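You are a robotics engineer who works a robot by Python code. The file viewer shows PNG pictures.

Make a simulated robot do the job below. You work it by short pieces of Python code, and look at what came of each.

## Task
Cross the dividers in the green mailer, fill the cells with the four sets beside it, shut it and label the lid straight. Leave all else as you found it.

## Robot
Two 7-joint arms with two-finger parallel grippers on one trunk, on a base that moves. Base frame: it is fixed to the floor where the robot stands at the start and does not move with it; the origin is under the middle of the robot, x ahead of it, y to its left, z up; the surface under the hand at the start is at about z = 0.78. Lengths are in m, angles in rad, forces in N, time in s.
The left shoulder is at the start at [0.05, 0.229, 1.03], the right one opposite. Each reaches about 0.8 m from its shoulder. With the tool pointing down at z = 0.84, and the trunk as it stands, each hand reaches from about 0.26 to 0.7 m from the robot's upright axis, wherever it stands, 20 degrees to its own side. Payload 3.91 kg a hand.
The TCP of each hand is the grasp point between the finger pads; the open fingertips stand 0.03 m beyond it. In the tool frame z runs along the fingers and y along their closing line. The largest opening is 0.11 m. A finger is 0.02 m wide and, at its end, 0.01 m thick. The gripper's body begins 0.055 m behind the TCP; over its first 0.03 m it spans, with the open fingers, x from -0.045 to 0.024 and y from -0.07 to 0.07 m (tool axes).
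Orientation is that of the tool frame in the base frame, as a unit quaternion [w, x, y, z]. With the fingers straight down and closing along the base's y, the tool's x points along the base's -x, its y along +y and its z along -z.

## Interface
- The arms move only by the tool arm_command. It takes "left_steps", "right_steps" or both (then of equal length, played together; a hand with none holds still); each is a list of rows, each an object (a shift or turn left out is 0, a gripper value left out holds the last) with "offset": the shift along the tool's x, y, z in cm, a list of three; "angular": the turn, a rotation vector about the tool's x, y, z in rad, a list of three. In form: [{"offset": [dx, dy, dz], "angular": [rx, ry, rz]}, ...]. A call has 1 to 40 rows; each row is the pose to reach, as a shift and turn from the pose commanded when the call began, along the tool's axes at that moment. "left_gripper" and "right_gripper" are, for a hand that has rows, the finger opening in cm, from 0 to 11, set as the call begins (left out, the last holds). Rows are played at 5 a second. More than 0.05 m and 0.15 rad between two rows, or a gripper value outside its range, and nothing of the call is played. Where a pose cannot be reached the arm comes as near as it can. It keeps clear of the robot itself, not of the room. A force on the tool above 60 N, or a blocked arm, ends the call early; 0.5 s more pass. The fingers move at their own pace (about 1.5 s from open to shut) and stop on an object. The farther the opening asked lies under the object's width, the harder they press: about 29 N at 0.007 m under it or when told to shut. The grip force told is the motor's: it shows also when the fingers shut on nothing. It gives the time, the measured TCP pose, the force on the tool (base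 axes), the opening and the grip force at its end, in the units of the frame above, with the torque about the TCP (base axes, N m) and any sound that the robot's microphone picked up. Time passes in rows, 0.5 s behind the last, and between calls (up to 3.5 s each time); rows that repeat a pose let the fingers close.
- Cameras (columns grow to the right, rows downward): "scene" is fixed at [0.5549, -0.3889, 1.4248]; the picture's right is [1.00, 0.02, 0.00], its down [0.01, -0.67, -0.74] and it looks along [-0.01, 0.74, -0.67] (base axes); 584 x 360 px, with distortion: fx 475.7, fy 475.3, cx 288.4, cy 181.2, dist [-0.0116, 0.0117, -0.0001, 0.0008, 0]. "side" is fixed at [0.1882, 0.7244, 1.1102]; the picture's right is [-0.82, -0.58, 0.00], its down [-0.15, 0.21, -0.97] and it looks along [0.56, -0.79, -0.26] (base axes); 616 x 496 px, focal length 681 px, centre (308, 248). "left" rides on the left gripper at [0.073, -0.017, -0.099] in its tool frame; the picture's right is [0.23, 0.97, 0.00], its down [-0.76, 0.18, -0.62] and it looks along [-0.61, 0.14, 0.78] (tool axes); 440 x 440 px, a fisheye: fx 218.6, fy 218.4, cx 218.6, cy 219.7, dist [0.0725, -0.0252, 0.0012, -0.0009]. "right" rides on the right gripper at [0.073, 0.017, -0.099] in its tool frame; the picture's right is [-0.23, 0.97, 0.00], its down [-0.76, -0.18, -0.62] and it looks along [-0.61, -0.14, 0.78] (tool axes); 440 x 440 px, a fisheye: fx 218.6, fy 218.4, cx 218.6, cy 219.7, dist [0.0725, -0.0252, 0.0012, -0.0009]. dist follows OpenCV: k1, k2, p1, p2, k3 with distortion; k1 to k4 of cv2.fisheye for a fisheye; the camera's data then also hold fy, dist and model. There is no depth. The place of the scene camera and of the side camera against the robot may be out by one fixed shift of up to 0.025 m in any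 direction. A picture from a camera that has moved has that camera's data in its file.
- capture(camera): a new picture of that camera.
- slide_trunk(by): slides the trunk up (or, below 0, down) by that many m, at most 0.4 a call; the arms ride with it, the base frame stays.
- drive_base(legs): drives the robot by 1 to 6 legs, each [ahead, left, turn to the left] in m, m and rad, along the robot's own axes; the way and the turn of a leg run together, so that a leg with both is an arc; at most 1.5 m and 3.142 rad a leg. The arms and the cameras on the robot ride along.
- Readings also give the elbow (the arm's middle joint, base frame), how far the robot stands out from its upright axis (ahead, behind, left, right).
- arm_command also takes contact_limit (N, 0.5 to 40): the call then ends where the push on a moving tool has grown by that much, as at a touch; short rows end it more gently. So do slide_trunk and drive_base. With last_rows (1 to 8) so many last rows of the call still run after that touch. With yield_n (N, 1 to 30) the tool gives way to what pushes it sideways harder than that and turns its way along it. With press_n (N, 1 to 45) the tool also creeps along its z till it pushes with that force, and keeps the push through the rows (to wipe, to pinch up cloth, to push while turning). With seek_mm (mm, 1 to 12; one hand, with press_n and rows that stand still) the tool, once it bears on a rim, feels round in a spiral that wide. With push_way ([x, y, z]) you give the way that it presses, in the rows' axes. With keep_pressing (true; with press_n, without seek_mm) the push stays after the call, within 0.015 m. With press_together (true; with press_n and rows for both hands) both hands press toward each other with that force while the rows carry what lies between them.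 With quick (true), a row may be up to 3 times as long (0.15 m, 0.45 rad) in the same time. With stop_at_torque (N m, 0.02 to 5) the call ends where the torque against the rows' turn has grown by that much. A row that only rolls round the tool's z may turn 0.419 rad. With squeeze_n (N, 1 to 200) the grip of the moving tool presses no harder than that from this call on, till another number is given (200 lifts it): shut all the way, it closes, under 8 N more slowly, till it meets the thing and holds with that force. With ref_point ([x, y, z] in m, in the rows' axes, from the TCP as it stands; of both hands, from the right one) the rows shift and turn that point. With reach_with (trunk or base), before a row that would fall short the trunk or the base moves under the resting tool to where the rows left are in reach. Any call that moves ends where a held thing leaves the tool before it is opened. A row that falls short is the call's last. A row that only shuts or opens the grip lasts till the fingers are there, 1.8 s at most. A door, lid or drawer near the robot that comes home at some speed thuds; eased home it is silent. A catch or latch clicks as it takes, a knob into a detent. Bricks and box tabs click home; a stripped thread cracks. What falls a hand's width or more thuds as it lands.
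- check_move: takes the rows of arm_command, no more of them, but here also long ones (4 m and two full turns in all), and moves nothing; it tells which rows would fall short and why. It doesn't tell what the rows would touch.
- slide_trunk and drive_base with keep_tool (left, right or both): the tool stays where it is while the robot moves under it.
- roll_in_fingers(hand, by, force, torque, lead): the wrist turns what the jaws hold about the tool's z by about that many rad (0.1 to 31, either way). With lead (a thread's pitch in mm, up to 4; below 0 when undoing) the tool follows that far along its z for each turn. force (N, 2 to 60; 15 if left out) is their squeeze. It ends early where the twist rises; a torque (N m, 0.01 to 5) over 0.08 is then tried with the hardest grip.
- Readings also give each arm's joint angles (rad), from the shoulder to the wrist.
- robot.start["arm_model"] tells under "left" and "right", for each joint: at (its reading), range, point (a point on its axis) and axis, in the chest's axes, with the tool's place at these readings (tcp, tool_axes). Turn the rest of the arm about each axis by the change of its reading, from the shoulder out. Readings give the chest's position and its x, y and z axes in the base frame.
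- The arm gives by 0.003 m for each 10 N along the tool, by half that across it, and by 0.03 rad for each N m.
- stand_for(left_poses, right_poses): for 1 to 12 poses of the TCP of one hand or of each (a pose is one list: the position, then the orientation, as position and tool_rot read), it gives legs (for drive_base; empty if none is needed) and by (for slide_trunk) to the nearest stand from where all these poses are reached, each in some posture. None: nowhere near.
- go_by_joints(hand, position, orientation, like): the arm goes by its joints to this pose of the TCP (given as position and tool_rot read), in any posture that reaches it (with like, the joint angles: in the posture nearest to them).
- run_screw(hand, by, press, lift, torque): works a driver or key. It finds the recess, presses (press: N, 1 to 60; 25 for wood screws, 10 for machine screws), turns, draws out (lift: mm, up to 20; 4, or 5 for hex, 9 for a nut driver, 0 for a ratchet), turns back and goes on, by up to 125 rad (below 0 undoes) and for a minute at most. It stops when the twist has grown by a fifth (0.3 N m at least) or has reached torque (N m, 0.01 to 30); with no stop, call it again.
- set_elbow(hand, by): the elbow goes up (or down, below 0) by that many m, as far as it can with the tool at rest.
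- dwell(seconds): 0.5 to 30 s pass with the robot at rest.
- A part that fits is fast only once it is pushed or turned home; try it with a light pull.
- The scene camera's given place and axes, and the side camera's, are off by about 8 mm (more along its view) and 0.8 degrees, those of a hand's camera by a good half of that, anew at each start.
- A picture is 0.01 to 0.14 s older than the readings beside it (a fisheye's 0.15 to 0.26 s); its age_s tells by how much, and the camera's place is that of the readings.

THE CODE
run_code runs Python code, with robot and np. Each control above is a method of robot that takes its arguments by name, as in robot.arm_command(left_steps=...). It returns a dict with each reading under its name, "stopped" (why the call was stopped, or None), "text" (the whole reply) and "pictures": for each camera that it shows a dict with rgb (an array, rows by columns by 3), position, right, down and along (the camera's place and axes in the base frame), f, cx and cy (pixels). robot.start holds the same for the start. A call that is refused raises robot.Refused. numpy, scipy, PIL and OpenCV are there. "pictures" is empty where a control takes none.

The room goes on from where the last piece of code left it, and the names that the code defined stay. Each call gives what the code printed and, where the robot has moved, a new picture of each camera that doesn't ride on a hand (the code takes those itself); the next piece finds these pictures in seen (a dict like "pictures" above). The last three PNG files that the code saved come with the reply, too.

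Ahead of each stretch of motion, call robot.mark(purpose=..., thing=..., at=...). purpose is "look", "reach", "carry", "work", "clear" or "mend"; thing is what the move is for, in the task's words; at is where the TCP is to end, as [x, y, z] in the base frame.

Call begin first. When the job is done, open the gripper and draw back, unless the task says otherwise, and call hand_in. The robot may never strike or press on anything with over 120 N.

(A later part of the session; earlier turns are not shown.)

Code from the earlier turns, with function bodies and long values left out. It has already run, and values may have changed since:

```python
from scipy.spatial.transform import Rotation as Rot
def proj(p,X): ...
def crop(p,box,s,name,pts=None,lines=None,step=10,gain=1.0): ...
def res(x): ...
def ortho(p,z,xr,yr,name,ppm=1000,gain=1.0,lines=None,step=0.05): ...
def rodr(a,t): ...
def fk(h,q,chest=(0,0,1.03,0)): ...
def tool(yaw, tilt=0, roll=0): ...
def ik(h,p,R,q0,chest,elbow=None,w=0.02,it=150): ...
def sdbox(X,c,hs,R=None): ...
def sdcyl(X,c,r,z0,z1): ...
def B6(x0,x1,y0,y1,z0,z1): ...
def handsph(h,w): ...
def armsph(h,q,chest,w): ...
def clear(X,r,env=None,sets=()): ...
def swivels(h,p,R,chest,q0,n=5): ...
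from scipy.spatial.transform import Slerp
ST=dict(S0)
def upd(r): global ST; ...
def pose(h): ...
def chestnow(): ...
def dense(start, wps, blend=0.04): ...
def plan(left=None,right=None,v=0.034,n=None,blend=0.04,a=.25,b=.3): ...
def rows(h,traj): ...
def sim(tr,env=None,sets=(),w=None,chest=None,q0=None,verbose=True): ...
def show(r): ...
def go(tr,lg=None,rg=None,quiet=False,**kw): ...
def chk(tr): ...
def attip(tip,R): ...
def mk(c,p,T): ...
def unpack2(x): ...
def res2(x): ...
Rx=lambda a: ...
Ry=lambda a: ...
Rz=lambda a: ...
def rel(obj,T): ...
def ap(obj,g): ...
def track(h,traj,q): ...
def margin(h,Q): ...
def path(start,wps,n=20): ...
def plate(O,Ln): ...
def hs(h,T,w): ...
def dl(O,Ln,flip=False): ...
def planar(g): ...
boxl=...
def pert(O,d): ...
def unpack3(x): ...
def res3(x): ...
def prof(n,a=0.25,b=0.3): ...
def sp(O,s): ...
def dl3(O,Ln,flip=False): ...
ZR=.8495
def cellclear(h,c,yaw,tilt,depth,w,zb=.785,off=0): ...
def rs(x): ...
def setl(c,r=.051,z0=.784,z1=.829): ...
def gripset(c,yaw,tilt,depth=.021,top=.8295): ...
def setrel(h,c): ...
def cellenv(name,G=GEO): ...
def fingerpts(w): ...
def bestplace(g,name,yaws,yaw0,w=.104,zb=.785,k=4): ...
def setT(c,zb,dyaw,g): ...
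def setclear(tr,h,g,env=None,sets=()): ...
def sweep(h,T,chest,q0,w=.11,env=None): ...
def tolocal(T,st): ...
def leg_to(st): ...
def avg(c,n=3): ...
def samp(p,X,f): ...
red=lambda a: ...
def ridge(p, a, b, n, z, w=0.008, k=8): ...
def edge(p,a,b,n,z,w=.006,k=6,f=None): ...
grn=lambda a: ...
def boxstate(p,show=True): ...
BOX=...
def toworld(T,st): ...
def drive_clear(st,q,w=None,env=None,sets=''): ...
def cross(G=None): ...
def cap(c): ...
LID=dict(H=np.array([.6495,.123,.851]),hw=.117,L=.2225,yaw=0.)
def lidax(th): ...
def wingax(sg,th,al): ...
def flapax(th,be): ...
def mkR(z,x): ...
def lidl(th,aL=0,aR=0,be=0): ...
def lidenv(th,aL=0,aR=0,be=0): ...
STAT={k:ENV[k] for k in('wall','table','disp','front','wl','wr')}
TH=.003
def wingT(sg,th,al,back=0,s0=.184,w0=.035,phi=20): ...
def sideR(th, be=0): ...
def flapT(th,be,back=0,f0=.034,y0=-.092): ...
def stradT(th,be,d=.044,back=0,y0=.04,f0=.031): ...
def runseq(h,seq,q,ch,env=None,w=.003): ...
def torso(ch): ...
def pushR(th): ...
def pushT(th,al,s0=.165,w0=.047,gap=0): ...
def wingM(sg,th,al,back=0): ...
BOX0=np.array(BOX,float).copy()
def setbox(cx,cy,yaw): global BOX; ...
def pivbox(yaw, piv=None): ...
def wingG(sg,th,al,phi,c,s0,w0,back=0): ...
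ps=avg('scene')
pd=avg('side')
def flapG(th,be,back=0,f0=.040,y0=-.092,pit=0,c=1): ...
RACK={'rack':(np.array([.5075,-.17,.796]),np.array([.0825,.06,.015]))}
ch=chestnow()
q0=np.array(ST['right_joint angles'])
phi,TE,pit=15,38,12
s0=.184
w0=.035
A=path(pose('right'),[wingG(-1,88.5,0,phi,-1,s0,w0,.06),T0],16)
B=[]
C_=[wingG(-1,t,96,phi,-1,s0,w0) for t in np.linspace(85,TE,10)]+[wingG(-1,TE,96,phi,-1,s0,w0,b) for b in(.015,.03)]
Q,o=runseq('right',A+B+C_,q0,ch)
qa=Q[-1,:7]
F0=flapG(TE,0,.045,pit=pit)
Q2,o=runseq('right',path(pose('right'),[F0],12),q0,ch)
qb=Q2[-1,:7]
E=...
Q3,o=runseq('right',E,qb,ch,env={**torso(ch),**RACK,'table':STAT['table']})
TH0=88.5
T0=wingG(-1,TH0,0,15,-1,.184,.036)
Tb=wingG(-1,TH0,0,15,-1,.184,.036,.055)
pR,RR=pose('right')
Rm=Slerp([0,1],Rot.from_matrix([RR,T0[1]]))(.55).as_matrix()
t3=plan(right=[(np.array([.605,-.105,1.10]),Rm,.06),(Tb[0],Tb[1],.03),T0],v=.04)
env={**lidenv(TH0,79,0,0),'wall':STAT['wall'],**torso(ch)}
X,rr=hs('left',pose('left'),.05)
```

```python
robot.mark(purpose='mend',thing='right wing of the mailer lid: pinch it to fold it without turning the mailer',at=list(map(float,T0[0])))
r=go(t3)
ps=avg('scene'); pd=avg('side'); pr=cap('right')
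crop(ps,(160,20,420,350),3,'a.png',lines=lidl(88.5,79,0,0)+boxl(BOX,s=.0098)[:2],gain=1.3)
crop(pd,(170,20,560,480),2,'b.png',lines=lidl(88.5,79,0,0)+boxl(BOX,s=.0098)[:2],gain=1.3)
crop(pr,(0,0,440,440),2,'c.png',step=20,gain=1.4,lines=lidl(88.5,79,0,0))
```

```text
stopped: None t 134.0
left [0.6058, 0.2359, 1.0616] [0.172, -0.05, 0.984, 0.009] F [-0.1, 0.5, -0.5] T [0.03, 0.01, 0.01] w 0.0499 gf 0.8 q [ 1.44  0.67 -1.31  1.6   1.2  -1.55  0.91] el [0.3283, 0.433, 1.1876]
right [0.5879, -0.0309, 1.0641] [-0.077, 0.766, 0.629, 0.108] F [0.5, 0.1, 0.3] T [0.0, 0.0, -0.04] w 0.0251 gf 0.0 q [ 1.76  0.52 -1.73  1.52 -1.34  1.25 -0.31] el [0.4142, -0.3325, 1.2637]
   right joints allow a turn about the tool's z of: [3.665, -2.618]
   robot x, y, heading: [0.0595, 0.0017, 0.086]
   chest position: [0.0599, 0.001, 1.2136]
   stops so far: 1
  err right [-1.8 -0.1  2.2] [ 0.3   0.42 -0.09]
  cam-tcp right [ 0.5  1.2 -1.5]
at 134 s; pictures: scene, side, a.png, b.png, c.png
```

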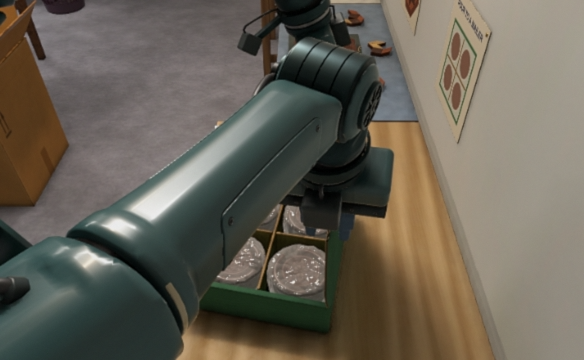

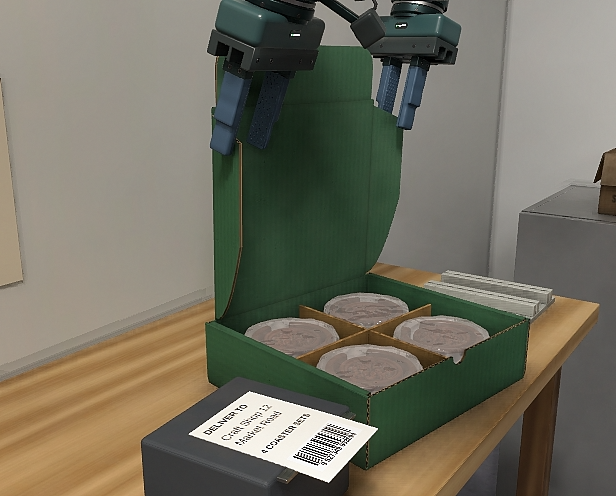

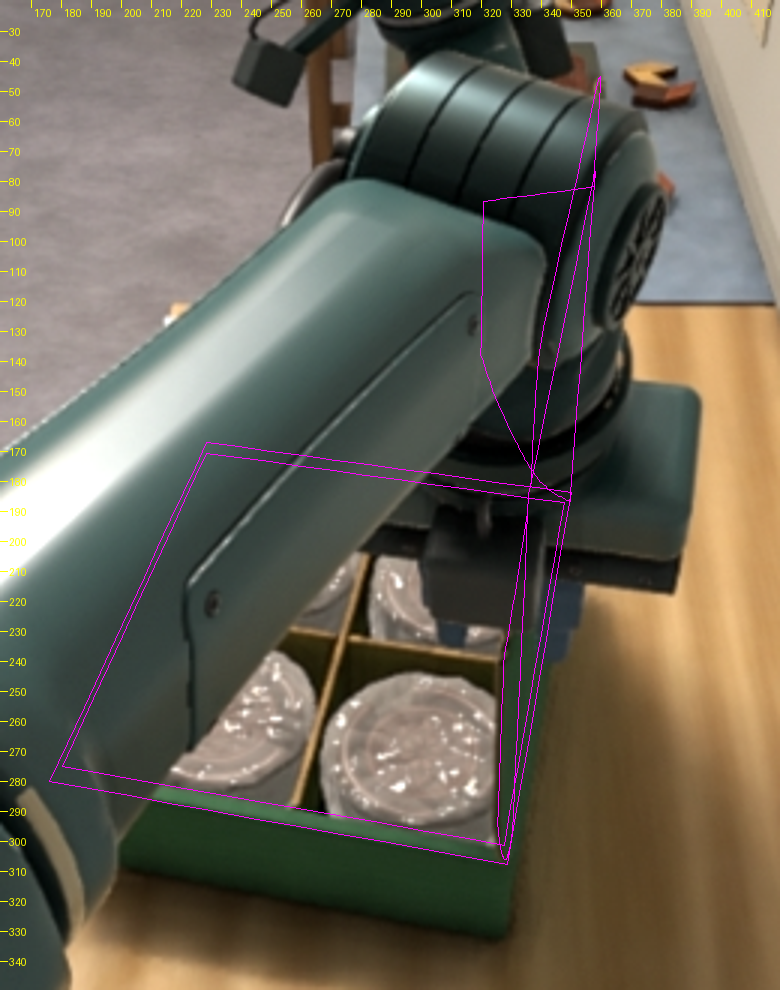

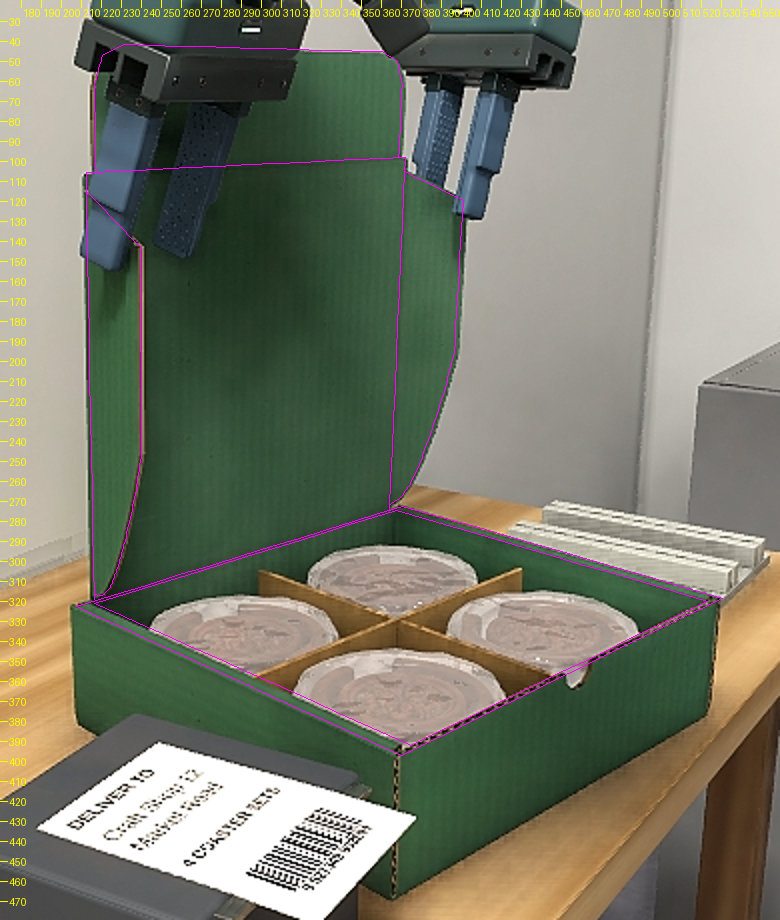

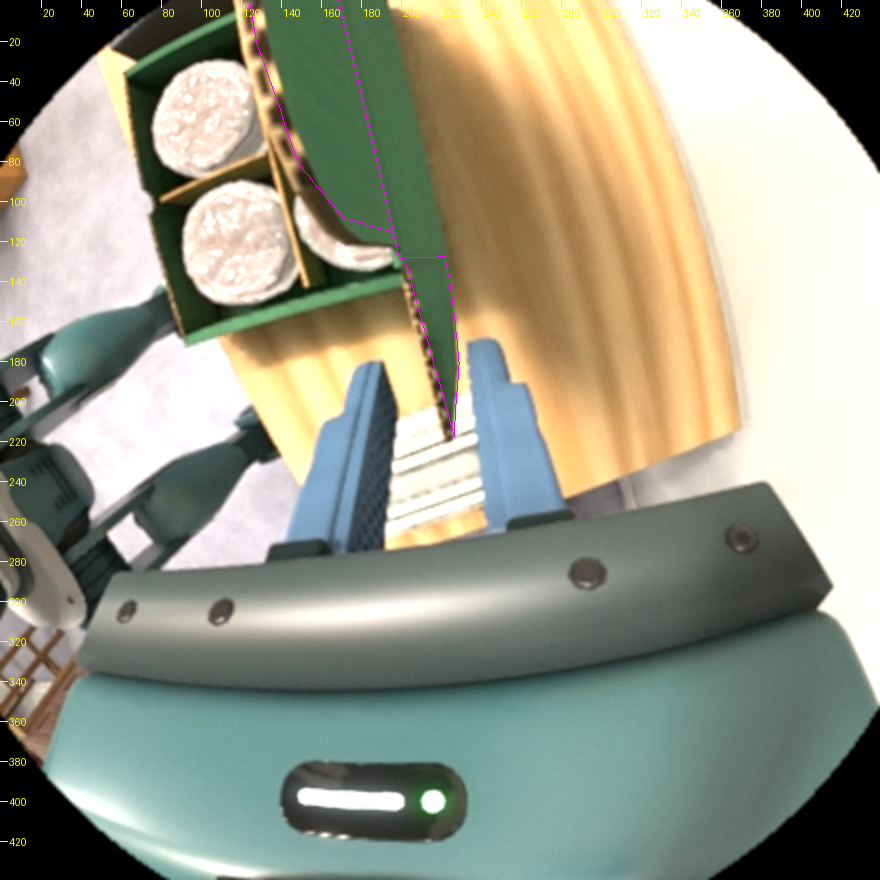

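```python
robot.mark(purpose='mend',thing='pinch both wings of the mailer lid',at=list(map(float,T0[0])))
r=go({'left':[pose('left')],'right':[T0]},lg=0,rg=0,squeeze_n=14)
ps=avg('scene'); pd=avg('side'); pr=cap('right'); pl=cap('left')
crop(pd,(170,20,560,480),2,'b.png',lines=lidl(88.5,107,0,0)+boxl(BOX,s=.0098)[:2],gain=1.3)
crop(pr,(0,0,440,440),2,'c.png',step=20,gain=1.2,lines=lidl(88.5,107,0,0)+boxl(BOX,s=.0098)[:2])
crop(pl,(100,40,340,300),3.4,'a.png',step=20,gain=1.6,lines=lidl(88.5,107,0,0)+boxl(BOX,s=.0098)[:2])
```

```text
stopped: None t 135.3
left [0.6036, 0.2378, 1.0614] [0.171, -0.05, 0.984, 0.013] F [-1.5, 1.8, -0.2] T [0.03, 0.02, 0.03] w 0.024 gf 0.9 q [ 1.45  0.67 -1.31  1.61  1.2  -1.55  0.91] el [0.3283, 0.433, 1.1876]
right [0.5903, -0.0302, 1.0625] [-0.07, 0.766, 0.629, 0.11] F [0.8, -0.1, -0.2] T [0.06, -0.03, -0.04] w 0.0023 gf 20.4 q [ 1.76  0.51 -1.74  1.52 -1.36  1.25 -0.31] el [0.4157, -0.3334, 1.2618]
   left joints allow a turn about the tool's z of: [3.84, -2.443]
   right joints allow a turn about the tool's z of: [3.665, -2.618]
   robot x, y, heading: [0.0595, 0.0017, 0.086]
   chest position: [0.0599, 0.001, 1.2136]
   stops so far: 1
  err left [-2.2  1.9 -0.2] [0.45 0.14 0.08]
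  err right [0.6 0.6 0.6] [-0.17 -0.26 -0.2 ]
  cam-tcp right [ 0.6  0.8 -1. ]
  cam-tcp left [ 0.7 -0.7  0.5]
at 136 s; pictures: scene, side, b.png, c.png, a.png
```

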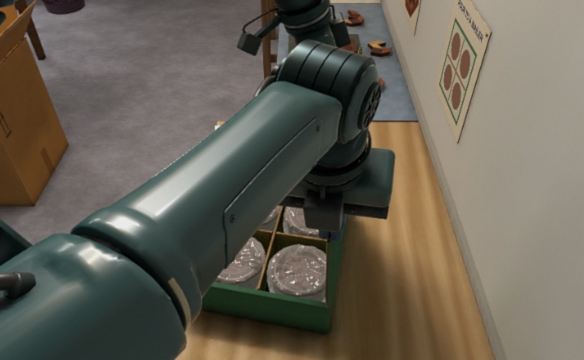

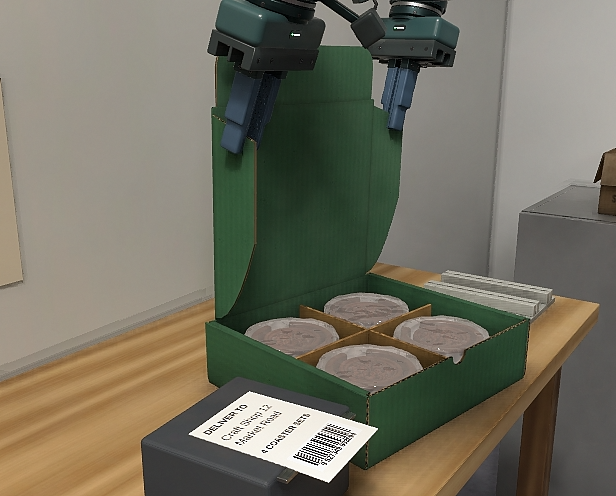

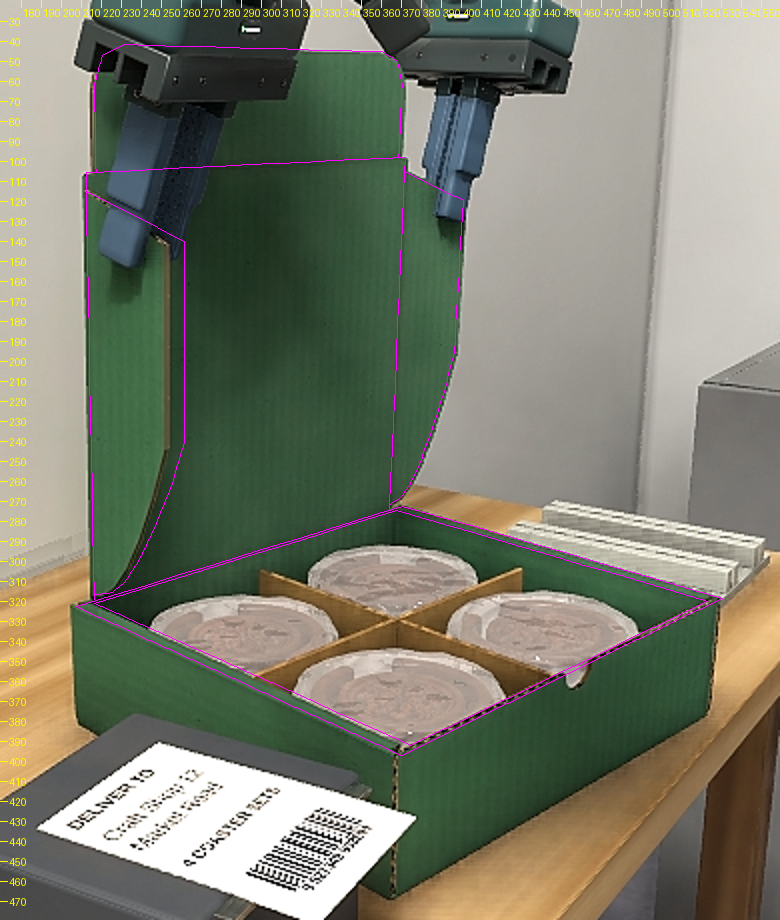

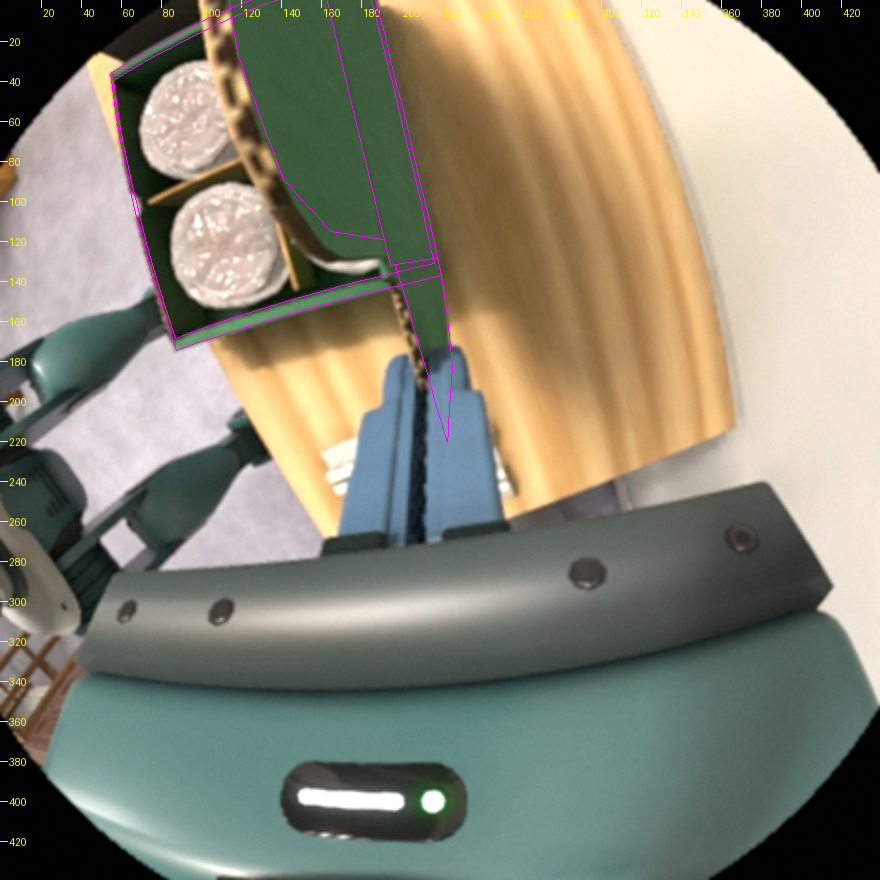

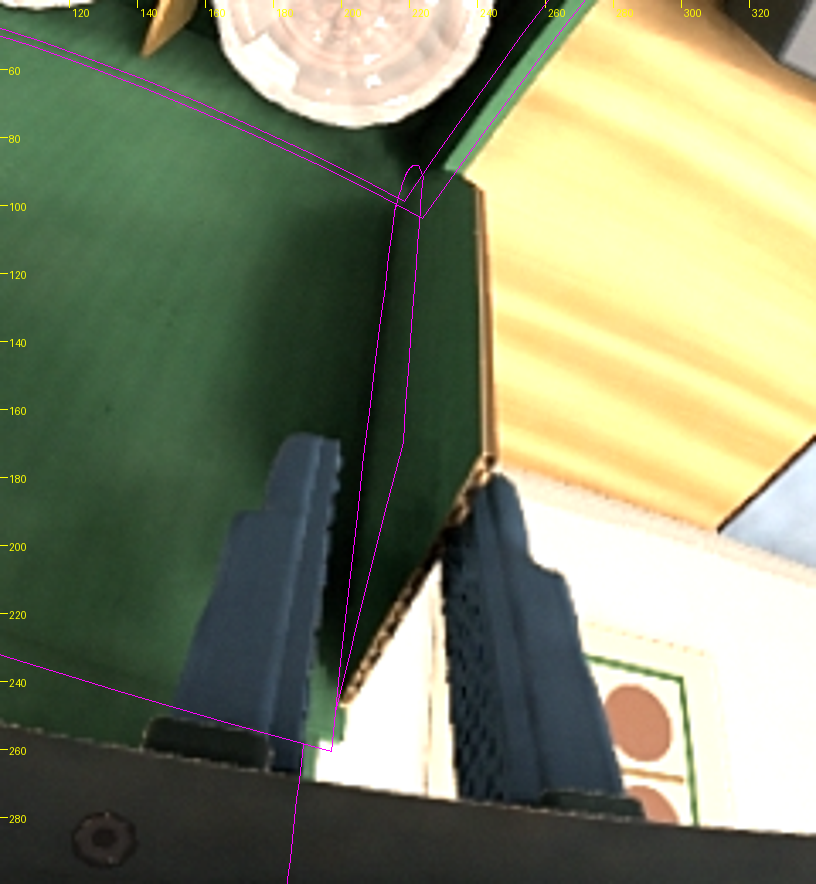

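```python
rr_=robot.capture(camera='left'); print(rr_['text'][:600])
pd=avg('side'); pl=cap('left')
crop(pd,(170,20,560,480),2,'b.png',lines=lidl(88.5,107,0,0)+boxl(BOX,s=.0098)[:2],gain=1.3)
crop(pl,(100,40,340,300),3.4,'a.png',step=20,gain=1.6,lines=lidl(88.5,107,0,0)+boxl(BOX,s=.0098)[:2])
```

```text
taken
  cam-tcp left [ 0.4 -1.8 -0.3]
at 136 s; pictures: b.png, a.png
```

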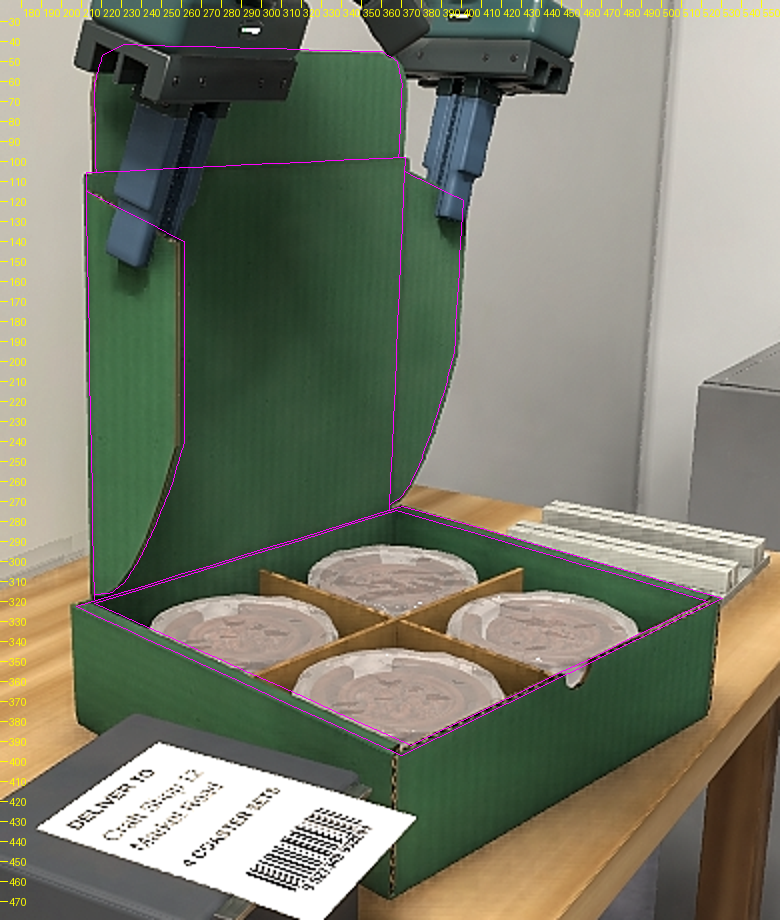

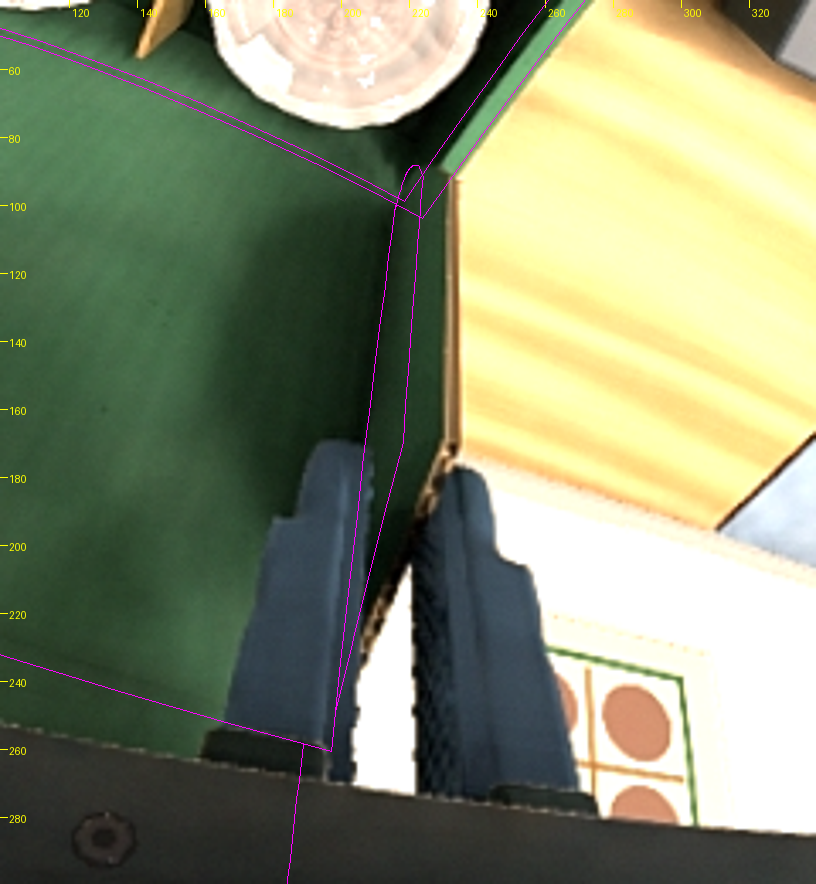

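```python
def rows2(T,traj):
    p0,R0=T
    return [{'offset':list(map(float,R0.T@(p-p0)*100)),'angular':list(map(float,Rot.from_matrix(R0.T@R).as_rotvec()))} for p,R in traj]
def go2(tr,base,lg=None,rg=None,check=False,**kw):
    a={h+'_steps':rows2(base[h],t) for h,t in tr.items()}
    if check: r=robot.check_move(**a); print(r['text']); return r
    if lg is not None: a['left_gripper']=lg
    if rg is not None: a['right_gripper']=rg
    r=robot.arm_command(**a,**kw); upd(r); show(r)
    for h,t in tr.items():
        p,R=pose(h); print('  err',h,((p-t[-1][0])*1000).round(1),(Rot.from_matrix(R@t[-1][1].T).as_rotvec()*57.3).round(2))
    return r
B=[]
for u in prof(18,.35,.3):
    pivbox(np.radians(-11.2*(1-u))+BOX0[2]*u); B.append(wingG(-1,TH0,96*u,15,-1,.184,.036))
sim({'right':B},env={'wall':STAT['wall'],**torso(ch),**{k:v for k,v in lidenv(TH0).items() if k=='none'}})
X,rr=hs('right',B[-1],.003); print(clear(X,rr,env={k:v for k,v in lidenv(TH0).items() if k in('lid','flap')}))
go2({'right':B},{'right':T0},check=True)
robot.mark(purpose='mend',thing='fold the right wing in and turn the mailer back to its place',at=list(map(float,B[-1][0])))
r=go2({'right':B},{'right':T0})
ps=avg('scene'); pd=avg('side'); pr=cap('right'); pl=cap('left')
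crop(pd,(170,20,560,480),2,'b.png',lines=lidl(88.5,96,96,0)+boxl(BOX,s=.0098)[:2],gain=1.3)
crop(pr,(0,0,440,440),2,'c.png',step=20,gain=1.2,lines=lidl(88.5,96,96,0)+boxl(BOX,s=.0098)[:2])
crop(pl,(100,0,340,280),3.2,'a.png',step=20,gain=1.6,lines=lidl(88.5,96,96,0)+boxl(BOX,s=.0098)[:2])
```

```text
n 18 clear {'right': (0.0786, 'torso', 116, 0)} arms (0.1006, 17) ikerr {'right': 0.0001} {'right': array([ 1.87,  0.25, -1.89,  1.46, -1.54,  1.31,  1.39])}
(0.0266, 'lid', 32)
every row is in reach
stopped: None t 140.0
left [0.6041, 0.2378, 1.0618] [0.17, -0.048, 0.984, 0.009] F [1.9, 1.8, 1.6] T [-0.03, 0.13, -0.03] w 0.0022 gf 14.3 q [ 1.44  0.67 -1.31  1.6   1.2  -1.54  0.9 ] el [0.3271, 0.4352, 1.1873]
right [0.5996, 0.011, 1.0619] [0.006, 0.988, -0.051, 0.143] F [-3.9, 0.4, 2.9] T [-0.04, 0.09, 0.14] w 0.0024 gf 13.7 q [ 1.86  0.25 -1.88  1.46 -1.55  1.31  1.39] el [0.4276, -0.2537, 1.297]
   right joints allow a turn about the tool's z of: [1.571, -4.363]
   robot x, y, heading: [0.0595, 0.0017, 0.086]
   chest position: [0.0583, 0.0022, 1.2156]
   stops so far: 1
  err right [-0.9  0.5  1.1] [0.   0.03 0.11]
  cam-tcp right [ 0.4  1.5 -0.2]
  cam-tcp left [ 1.  -1.3  1.1]
at 140 s; pictures: scene, side, b.png, c.png, a.png
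```

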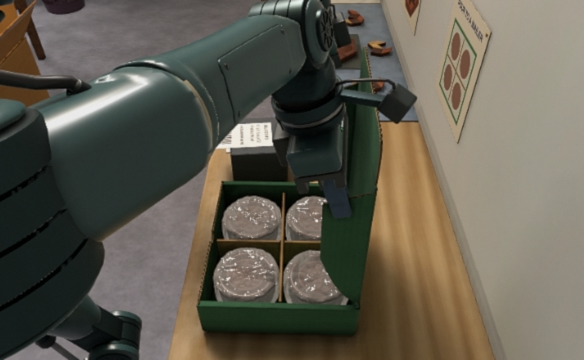

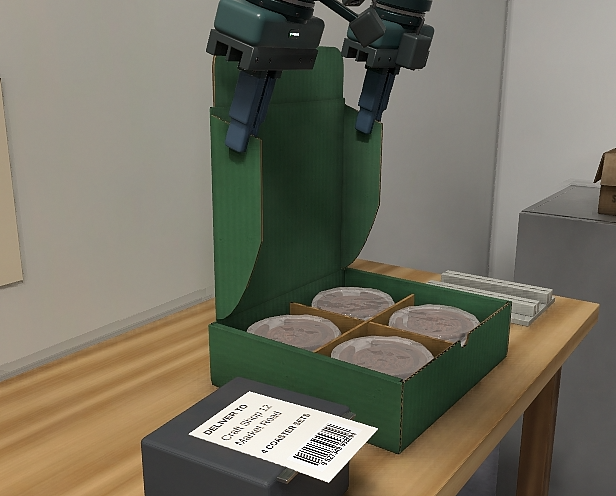

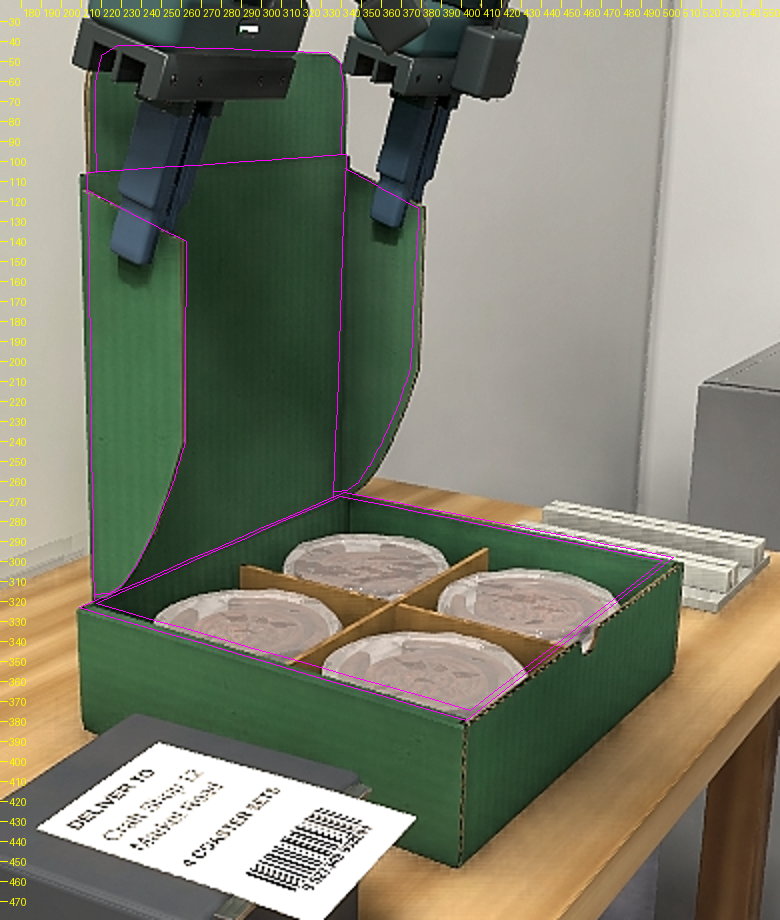

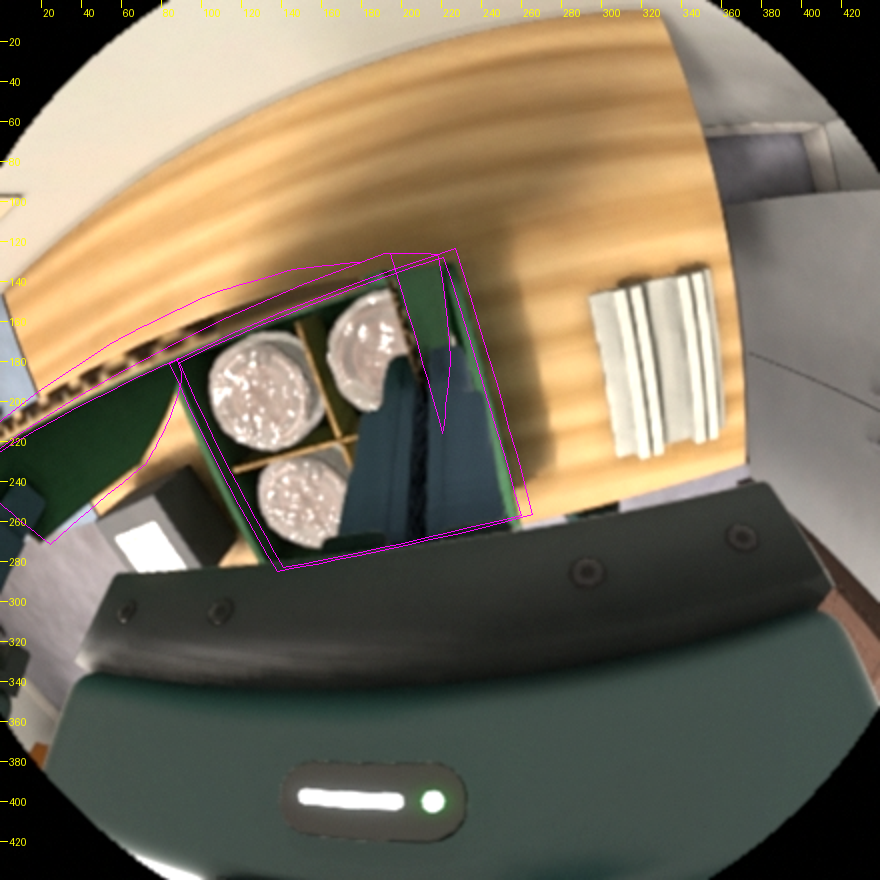

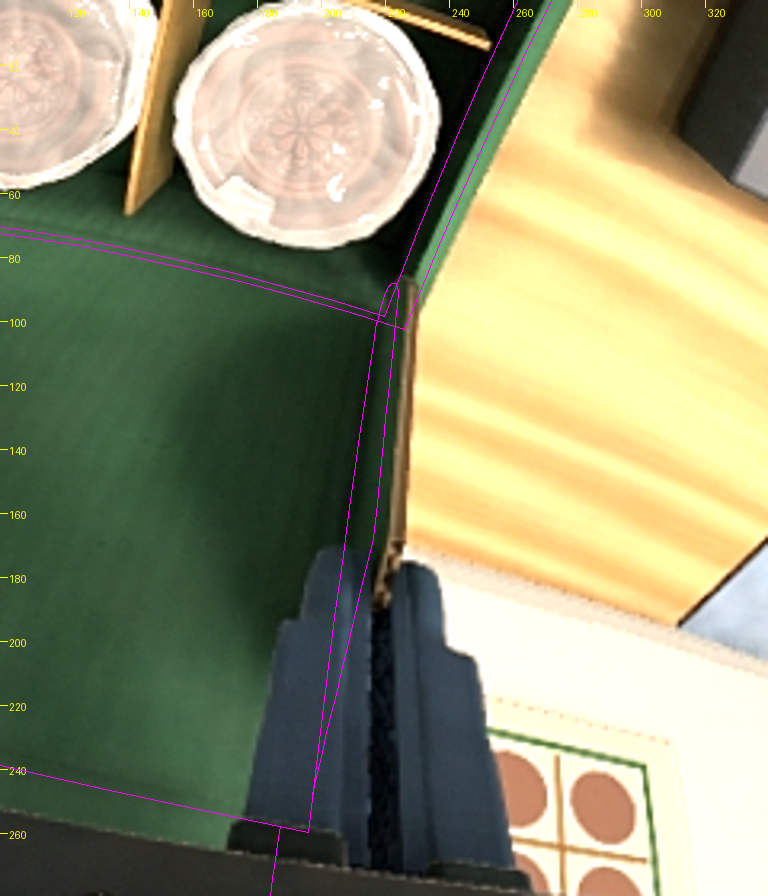

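```python
from scipy.optimize import minimize
from scipy.ndimage import gaussian_filter, map_coordinates
def gimg(p,sig=.8):
    a=p['rgb'].astype(float); a=np.log(a+12)
    gx=np.stack([gaussian_filter(a[...,k],sig,order=(0,1)) for k in range(3)],-1); gy=np.stack([gaussian_filter(a[...,k],sig,order=(1,0)) for k in range(3)],-1)
    return gx,gy
def lscore(p,G,segs,n=25):
    s=0
    for a,b in segs:
        uv=proj(p,np.linspace(a,b,n)); t=uv[-1]-uv[0]; t/=np.linalg.norm(t); nn=np.array([-t[1],t[0]])
        g=np.stack([map_coordinates(G[0][...,k],uv[:,::-1].T,order=1)*nn[0]+map_coordinates(G[1][...,k],uv[:,::-1].T,order=1)*nn[1] for k in range(3)],-1)
        s+=np.linalg.norm(g,axis=1).mean()
    return s
def bpt(b,a,c,z):
    return np.array([b[0],b[1],0])+rodr([0,0,1],b[2])@np.array([a,c,z])
def fitbox(ps,pd,b0):
    D,W,zt,H=BOX0[3:]; z1=zt+H; Gs=gimg(ps); Gd=gimg(pd)
    def sc(b):
        P=lambda a,c,z:bpt(b,a,c,z)
        S1=[(P(-D/2,-W/2,zt),P(D/2,-W/2,zt)),(P(-D/2,-W/2,zt),P(-D/2,-W/2,z1)),(P(D/2,-W/2,zt),P(D/2,-W/2,z1)),(P(-D/2,-W/2,z1),P(-D/2,-.02,z1)),(P(-D/2,.02,z1),P(-D/2,W/2,z1))]
        S2=[(P(-D/2,-W/2,zt),P(-D/2,W/2,zt)),(P(-D/2,-W/2,zt),P(-D/2,-W/2,z1)),(P(D/2,W/2,zt),P(D/2,W/2,z1)),(P(D/2,W/2,zt),P(D/2-.04,W/2,zt)),(P(-D/2,W/2,zt),P(-D/2+.015,W/2,zt))]
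        return lscore(ps,Gs,S1)+lscore(pd,Gd,S2)
    best=None
    for dx in(-.004,0,.004):
        for dy in(-.004,0,.004):
            o=minimize(lambda v:-sc(np.array(b0)+v*[.001,.001,.005]),[dx*1000,dy*1000,0],method='Nelder-Mead',options=dict(xatol=.05,fatol=1e-4,initial_simplex=np.array([dx*1000,dy*1000,0])+np.r_[np.zeros((1,3)),np.eye(3)*2]))
            if best is None or o.fun<best.fun: best=o
    return np.array(b0)+best.x*[.001,.001,.005],-best.fun
b,s_=fitbox(ps,pd,[.532,.127,-.025]); print(b,s_,np.degrees(b[2])); setbox(*b)
crop(pd,(170,20,560,480),2,'b.png',lines=lidl(89.5,97,97,0)+boxl(BOX,s=.0098)[:2],gain=1.3)
crop(ps,(180,120,420,350),4,'a.png',lines=lidl(89.5,97,97,0)+boxl(BOX,s=.0098)[:2],gain=1.3)
```

```text
[ 0.5318  0.1281 -0.0229] 4.289802877633086 -1.3134500459172365
at 140 s; pictures: b.png, a.png
```

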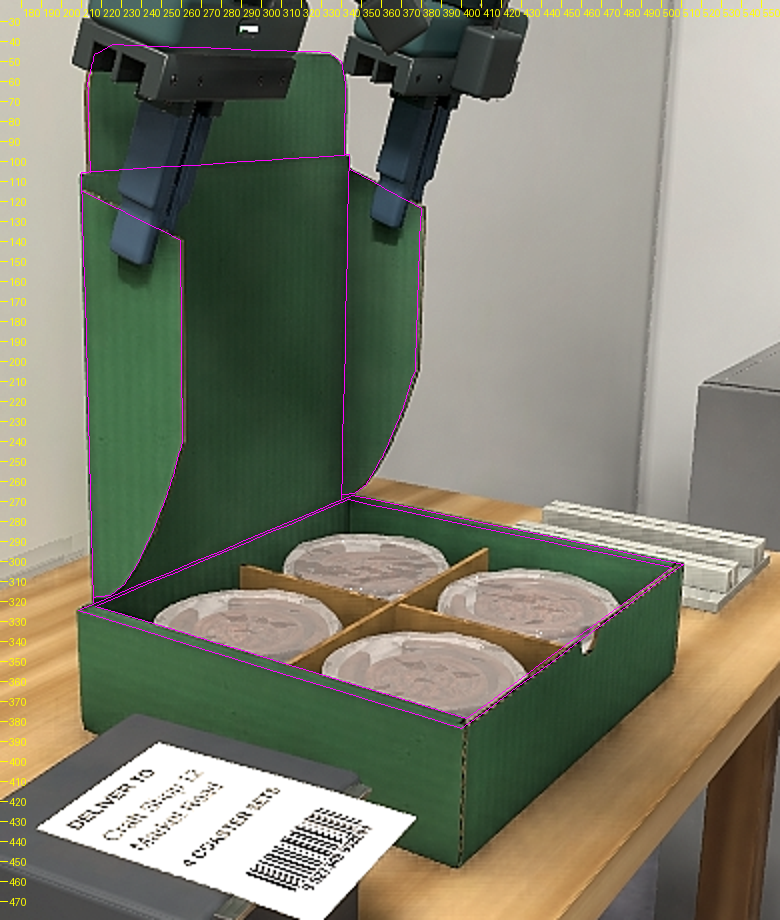

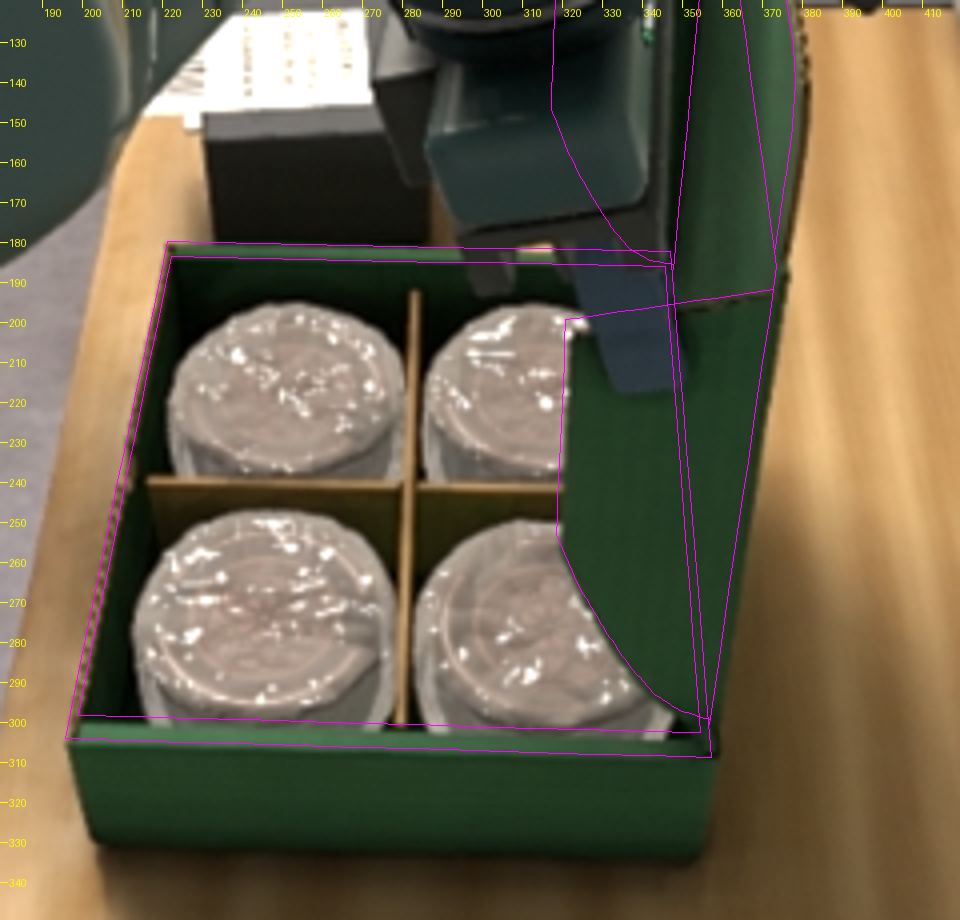

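```python
def rims(p,b,verbose=True):
    D,W,zt,H=BOX0[3:]; o={}
    n=rodr([0,0,1],b[2])
    for nm,(a0,c0),(a1,c1),nn in (('Rout',(-.10,-W/2),(.08,-W/2),1),('Rin',(-.10,-W/2+.0098),(.08,-W/2+.0098),1),('Lout',(-.10,W/2),(.0,W/2),1),('Lin',(-.10,W/2-.0098),(.0,W/2-.0098),1),('F1',(-D/2,-.11),(-D/2,-.02),0),('F2',(-D/2,.02),(-D/2,.11),0)):
        A_=bpt(b,a0,c0,0)[:2]; B_=bpt(b,a1,c1,0)[:2]
        e=edge(p,A_,B_,n[:2,nn],ZR,w=.005,k=5,f=lambda a:a[...,1].astype(float))
        o[nm]=((e-np.linspace(A_,B_,5))@n[:2,nn]*1000).round(1)
        if verbose: print(nm,o[nm])
    return o
b=np.array([.534,.1255,-.022]); setbox(*b); rims(ps,b); print(); rims(pd,b)
ortho(ps,ZR,(.39,.69),(-.04,.29),'a.png',ppm=2800,gain=1.7,lines=boxl(BOX,s=.0098)[:2])
crop(pd,(170,20,560,480),2,'b.png',lines=lidl(89.5,97,97,0)+boxl(BOX,s=.0098)[:2],gain=1.3)
crop(ps,(180,120,420,350),4,'c.png',lines=lidl(89.5,97,97,0)+boxl(BOX,s=.0098)[:2],gain=1.3)
```

```text
Rout [0.8 0.9 1.2 1.  1.6]
Rin [-0.5 -0.8  0.9  2.7 -1.3]
Lout [-0.   1.8  1.6  1.5  1.9]
Lin [2.1 2.8 2.7 2.6 3.2]
F1 [1.6 1.4 1.4 0.4 0. ]
F2 [-2.5 -1.5 -1.9 -2.3 -1.3]

Rout [ 0.2 -1.2 -0.4  1.3  0.4]
Rin [-1.2 -2.4 -3.   0.2 -0.1]
Lout [-1.7 -4.4 -4.6  2.6 -1.9]
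Lin [2.5 2.3 2.9 2.8 2.4]
F1 [-0.7 -1.5 -1.9 -2.5 -1.3]
F2 [-1.4 -2.9  0.1 -0.9 -2. ]
at 140 s; pictures: a.png, b.png, c.png
```

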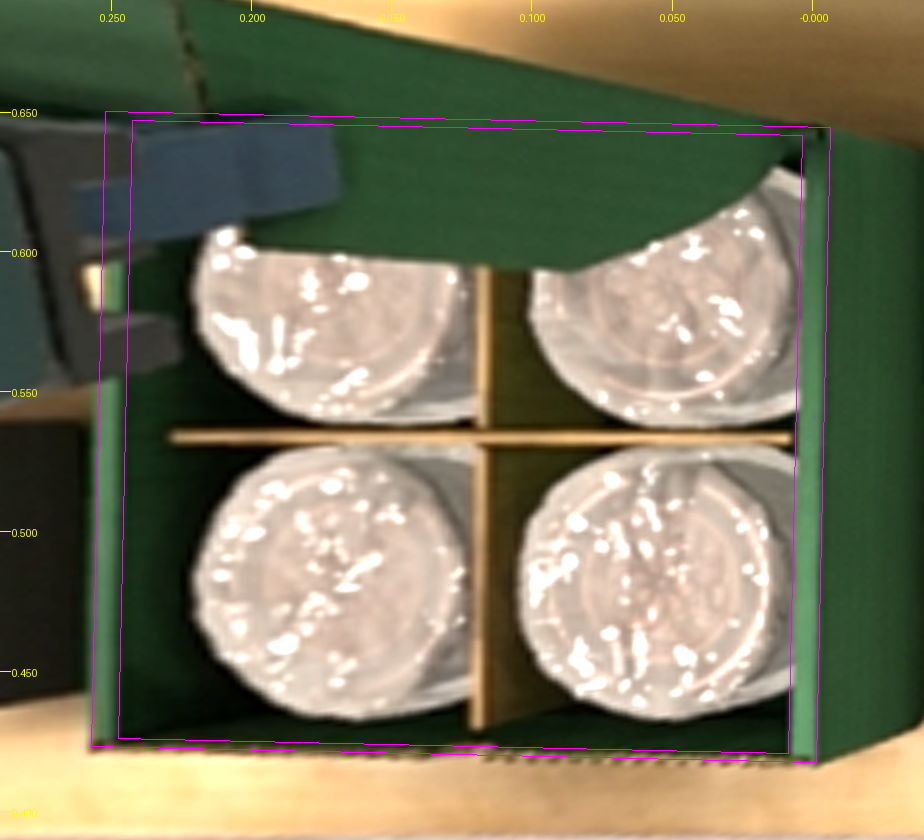

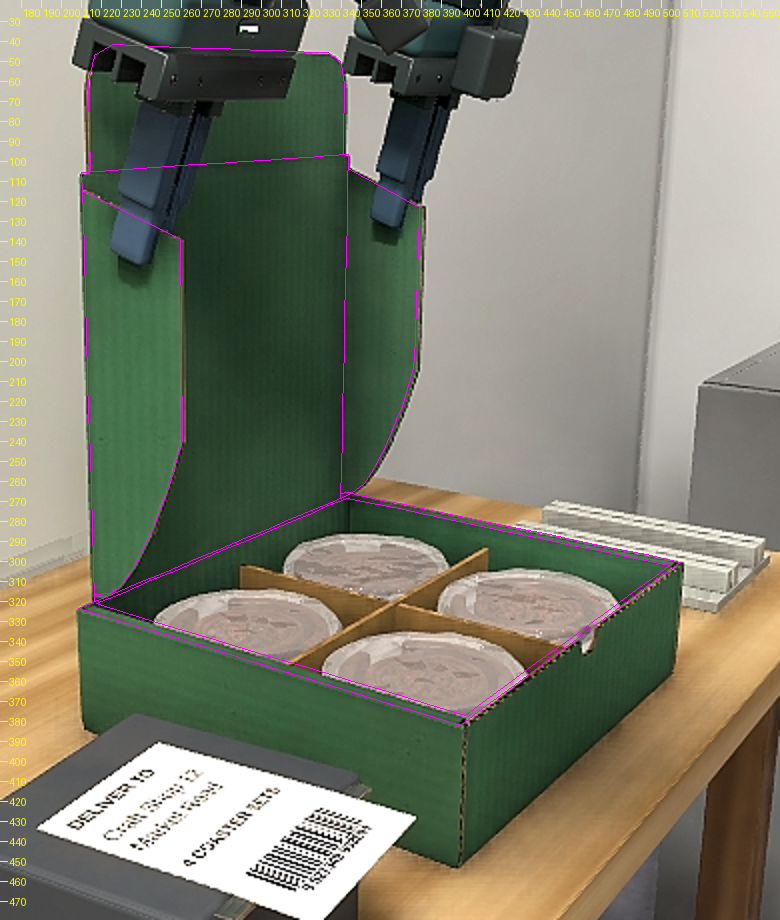

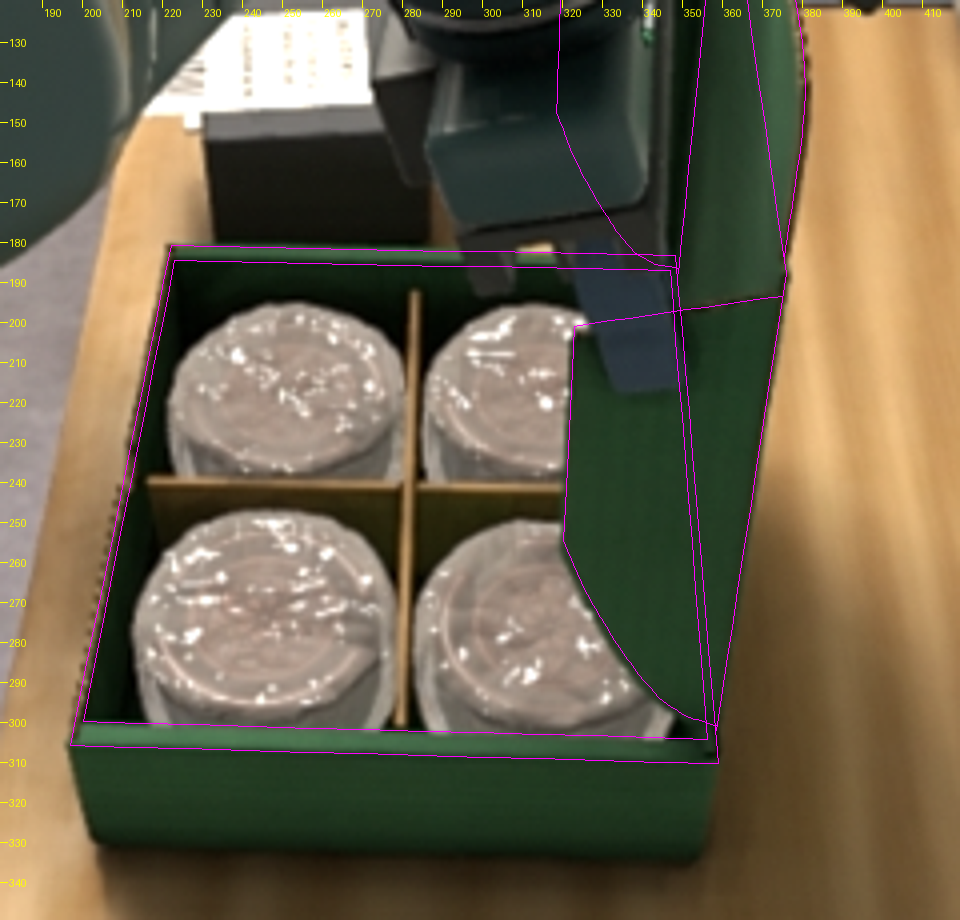

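```python
b=np.array([.5332,.1270,-.022]); setbox(*b); TH1=89.7; TE=37
def swing(T,dth):
    s,m,Y=lidax(TH1); P=LID['H']+m*.001; M=rodr(Y,-np.radians(dth)); return P+M@(T[0]-P),M@T[1]
base={h:pose(h) for h in('left','right')}
us=prof(18,.25,.35)
t4={h:[swing(base[h],(TH1-TE)*u) for u in us] for h in base}
print(t4['left'][-1][0],wingM(1,TE,96)[0],t4['right'][-1][0])
def boxenv():
    D,W,zt,H=BOX0[3:]; M=rodr([0,0,1],BOX[2]); P=lambda a,c:bpt(BOX,a,c,zt+H/2)
    return {'front':(P(-D/2+.0015,0),np.array([.0015,W/2,H/2]),M),'wl':(P(0,W/2-.0049),np.array([D/2,.0049,H/2]),M),'wr':(P(0,-W/2+.0049),np.array([D/2,.0049,H/2]),M),
            'fill':(bpt(BOX,0,0,(zt+.8405)/2),np.array([D/2-.01,W/2-.015,(.8405-zt)/2]),M),**{k:STAT[k] for k in('wall','table','disp','label')},**RACK}
ch=chestnow()
sim(t4,env={**boxenv()}); go2(t4,base,check=True)
```

```text
[0.4531 0.2413 0.9431] [0.453  0.2418 0.9403] [0.4482 0.0145 0.9437]
n 18 clear {'left': (0.076, 'wl', 1, 17), 'right': (0.0757, 'wr', 0, 17)} arms (0.102, 0) ikerr {'left': 0.0, 'right': 0.0001} {'left': array([ 0.74,  1.08, -1.61,  2.31, -0.59, -1.23,  1.85]), 'right': array([ 1.64, -0.18, -2.39,  2.06, -2.6 ,  1.87,  2.74])}
every row is in reach
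at 140 s; pictures: scene, side
```

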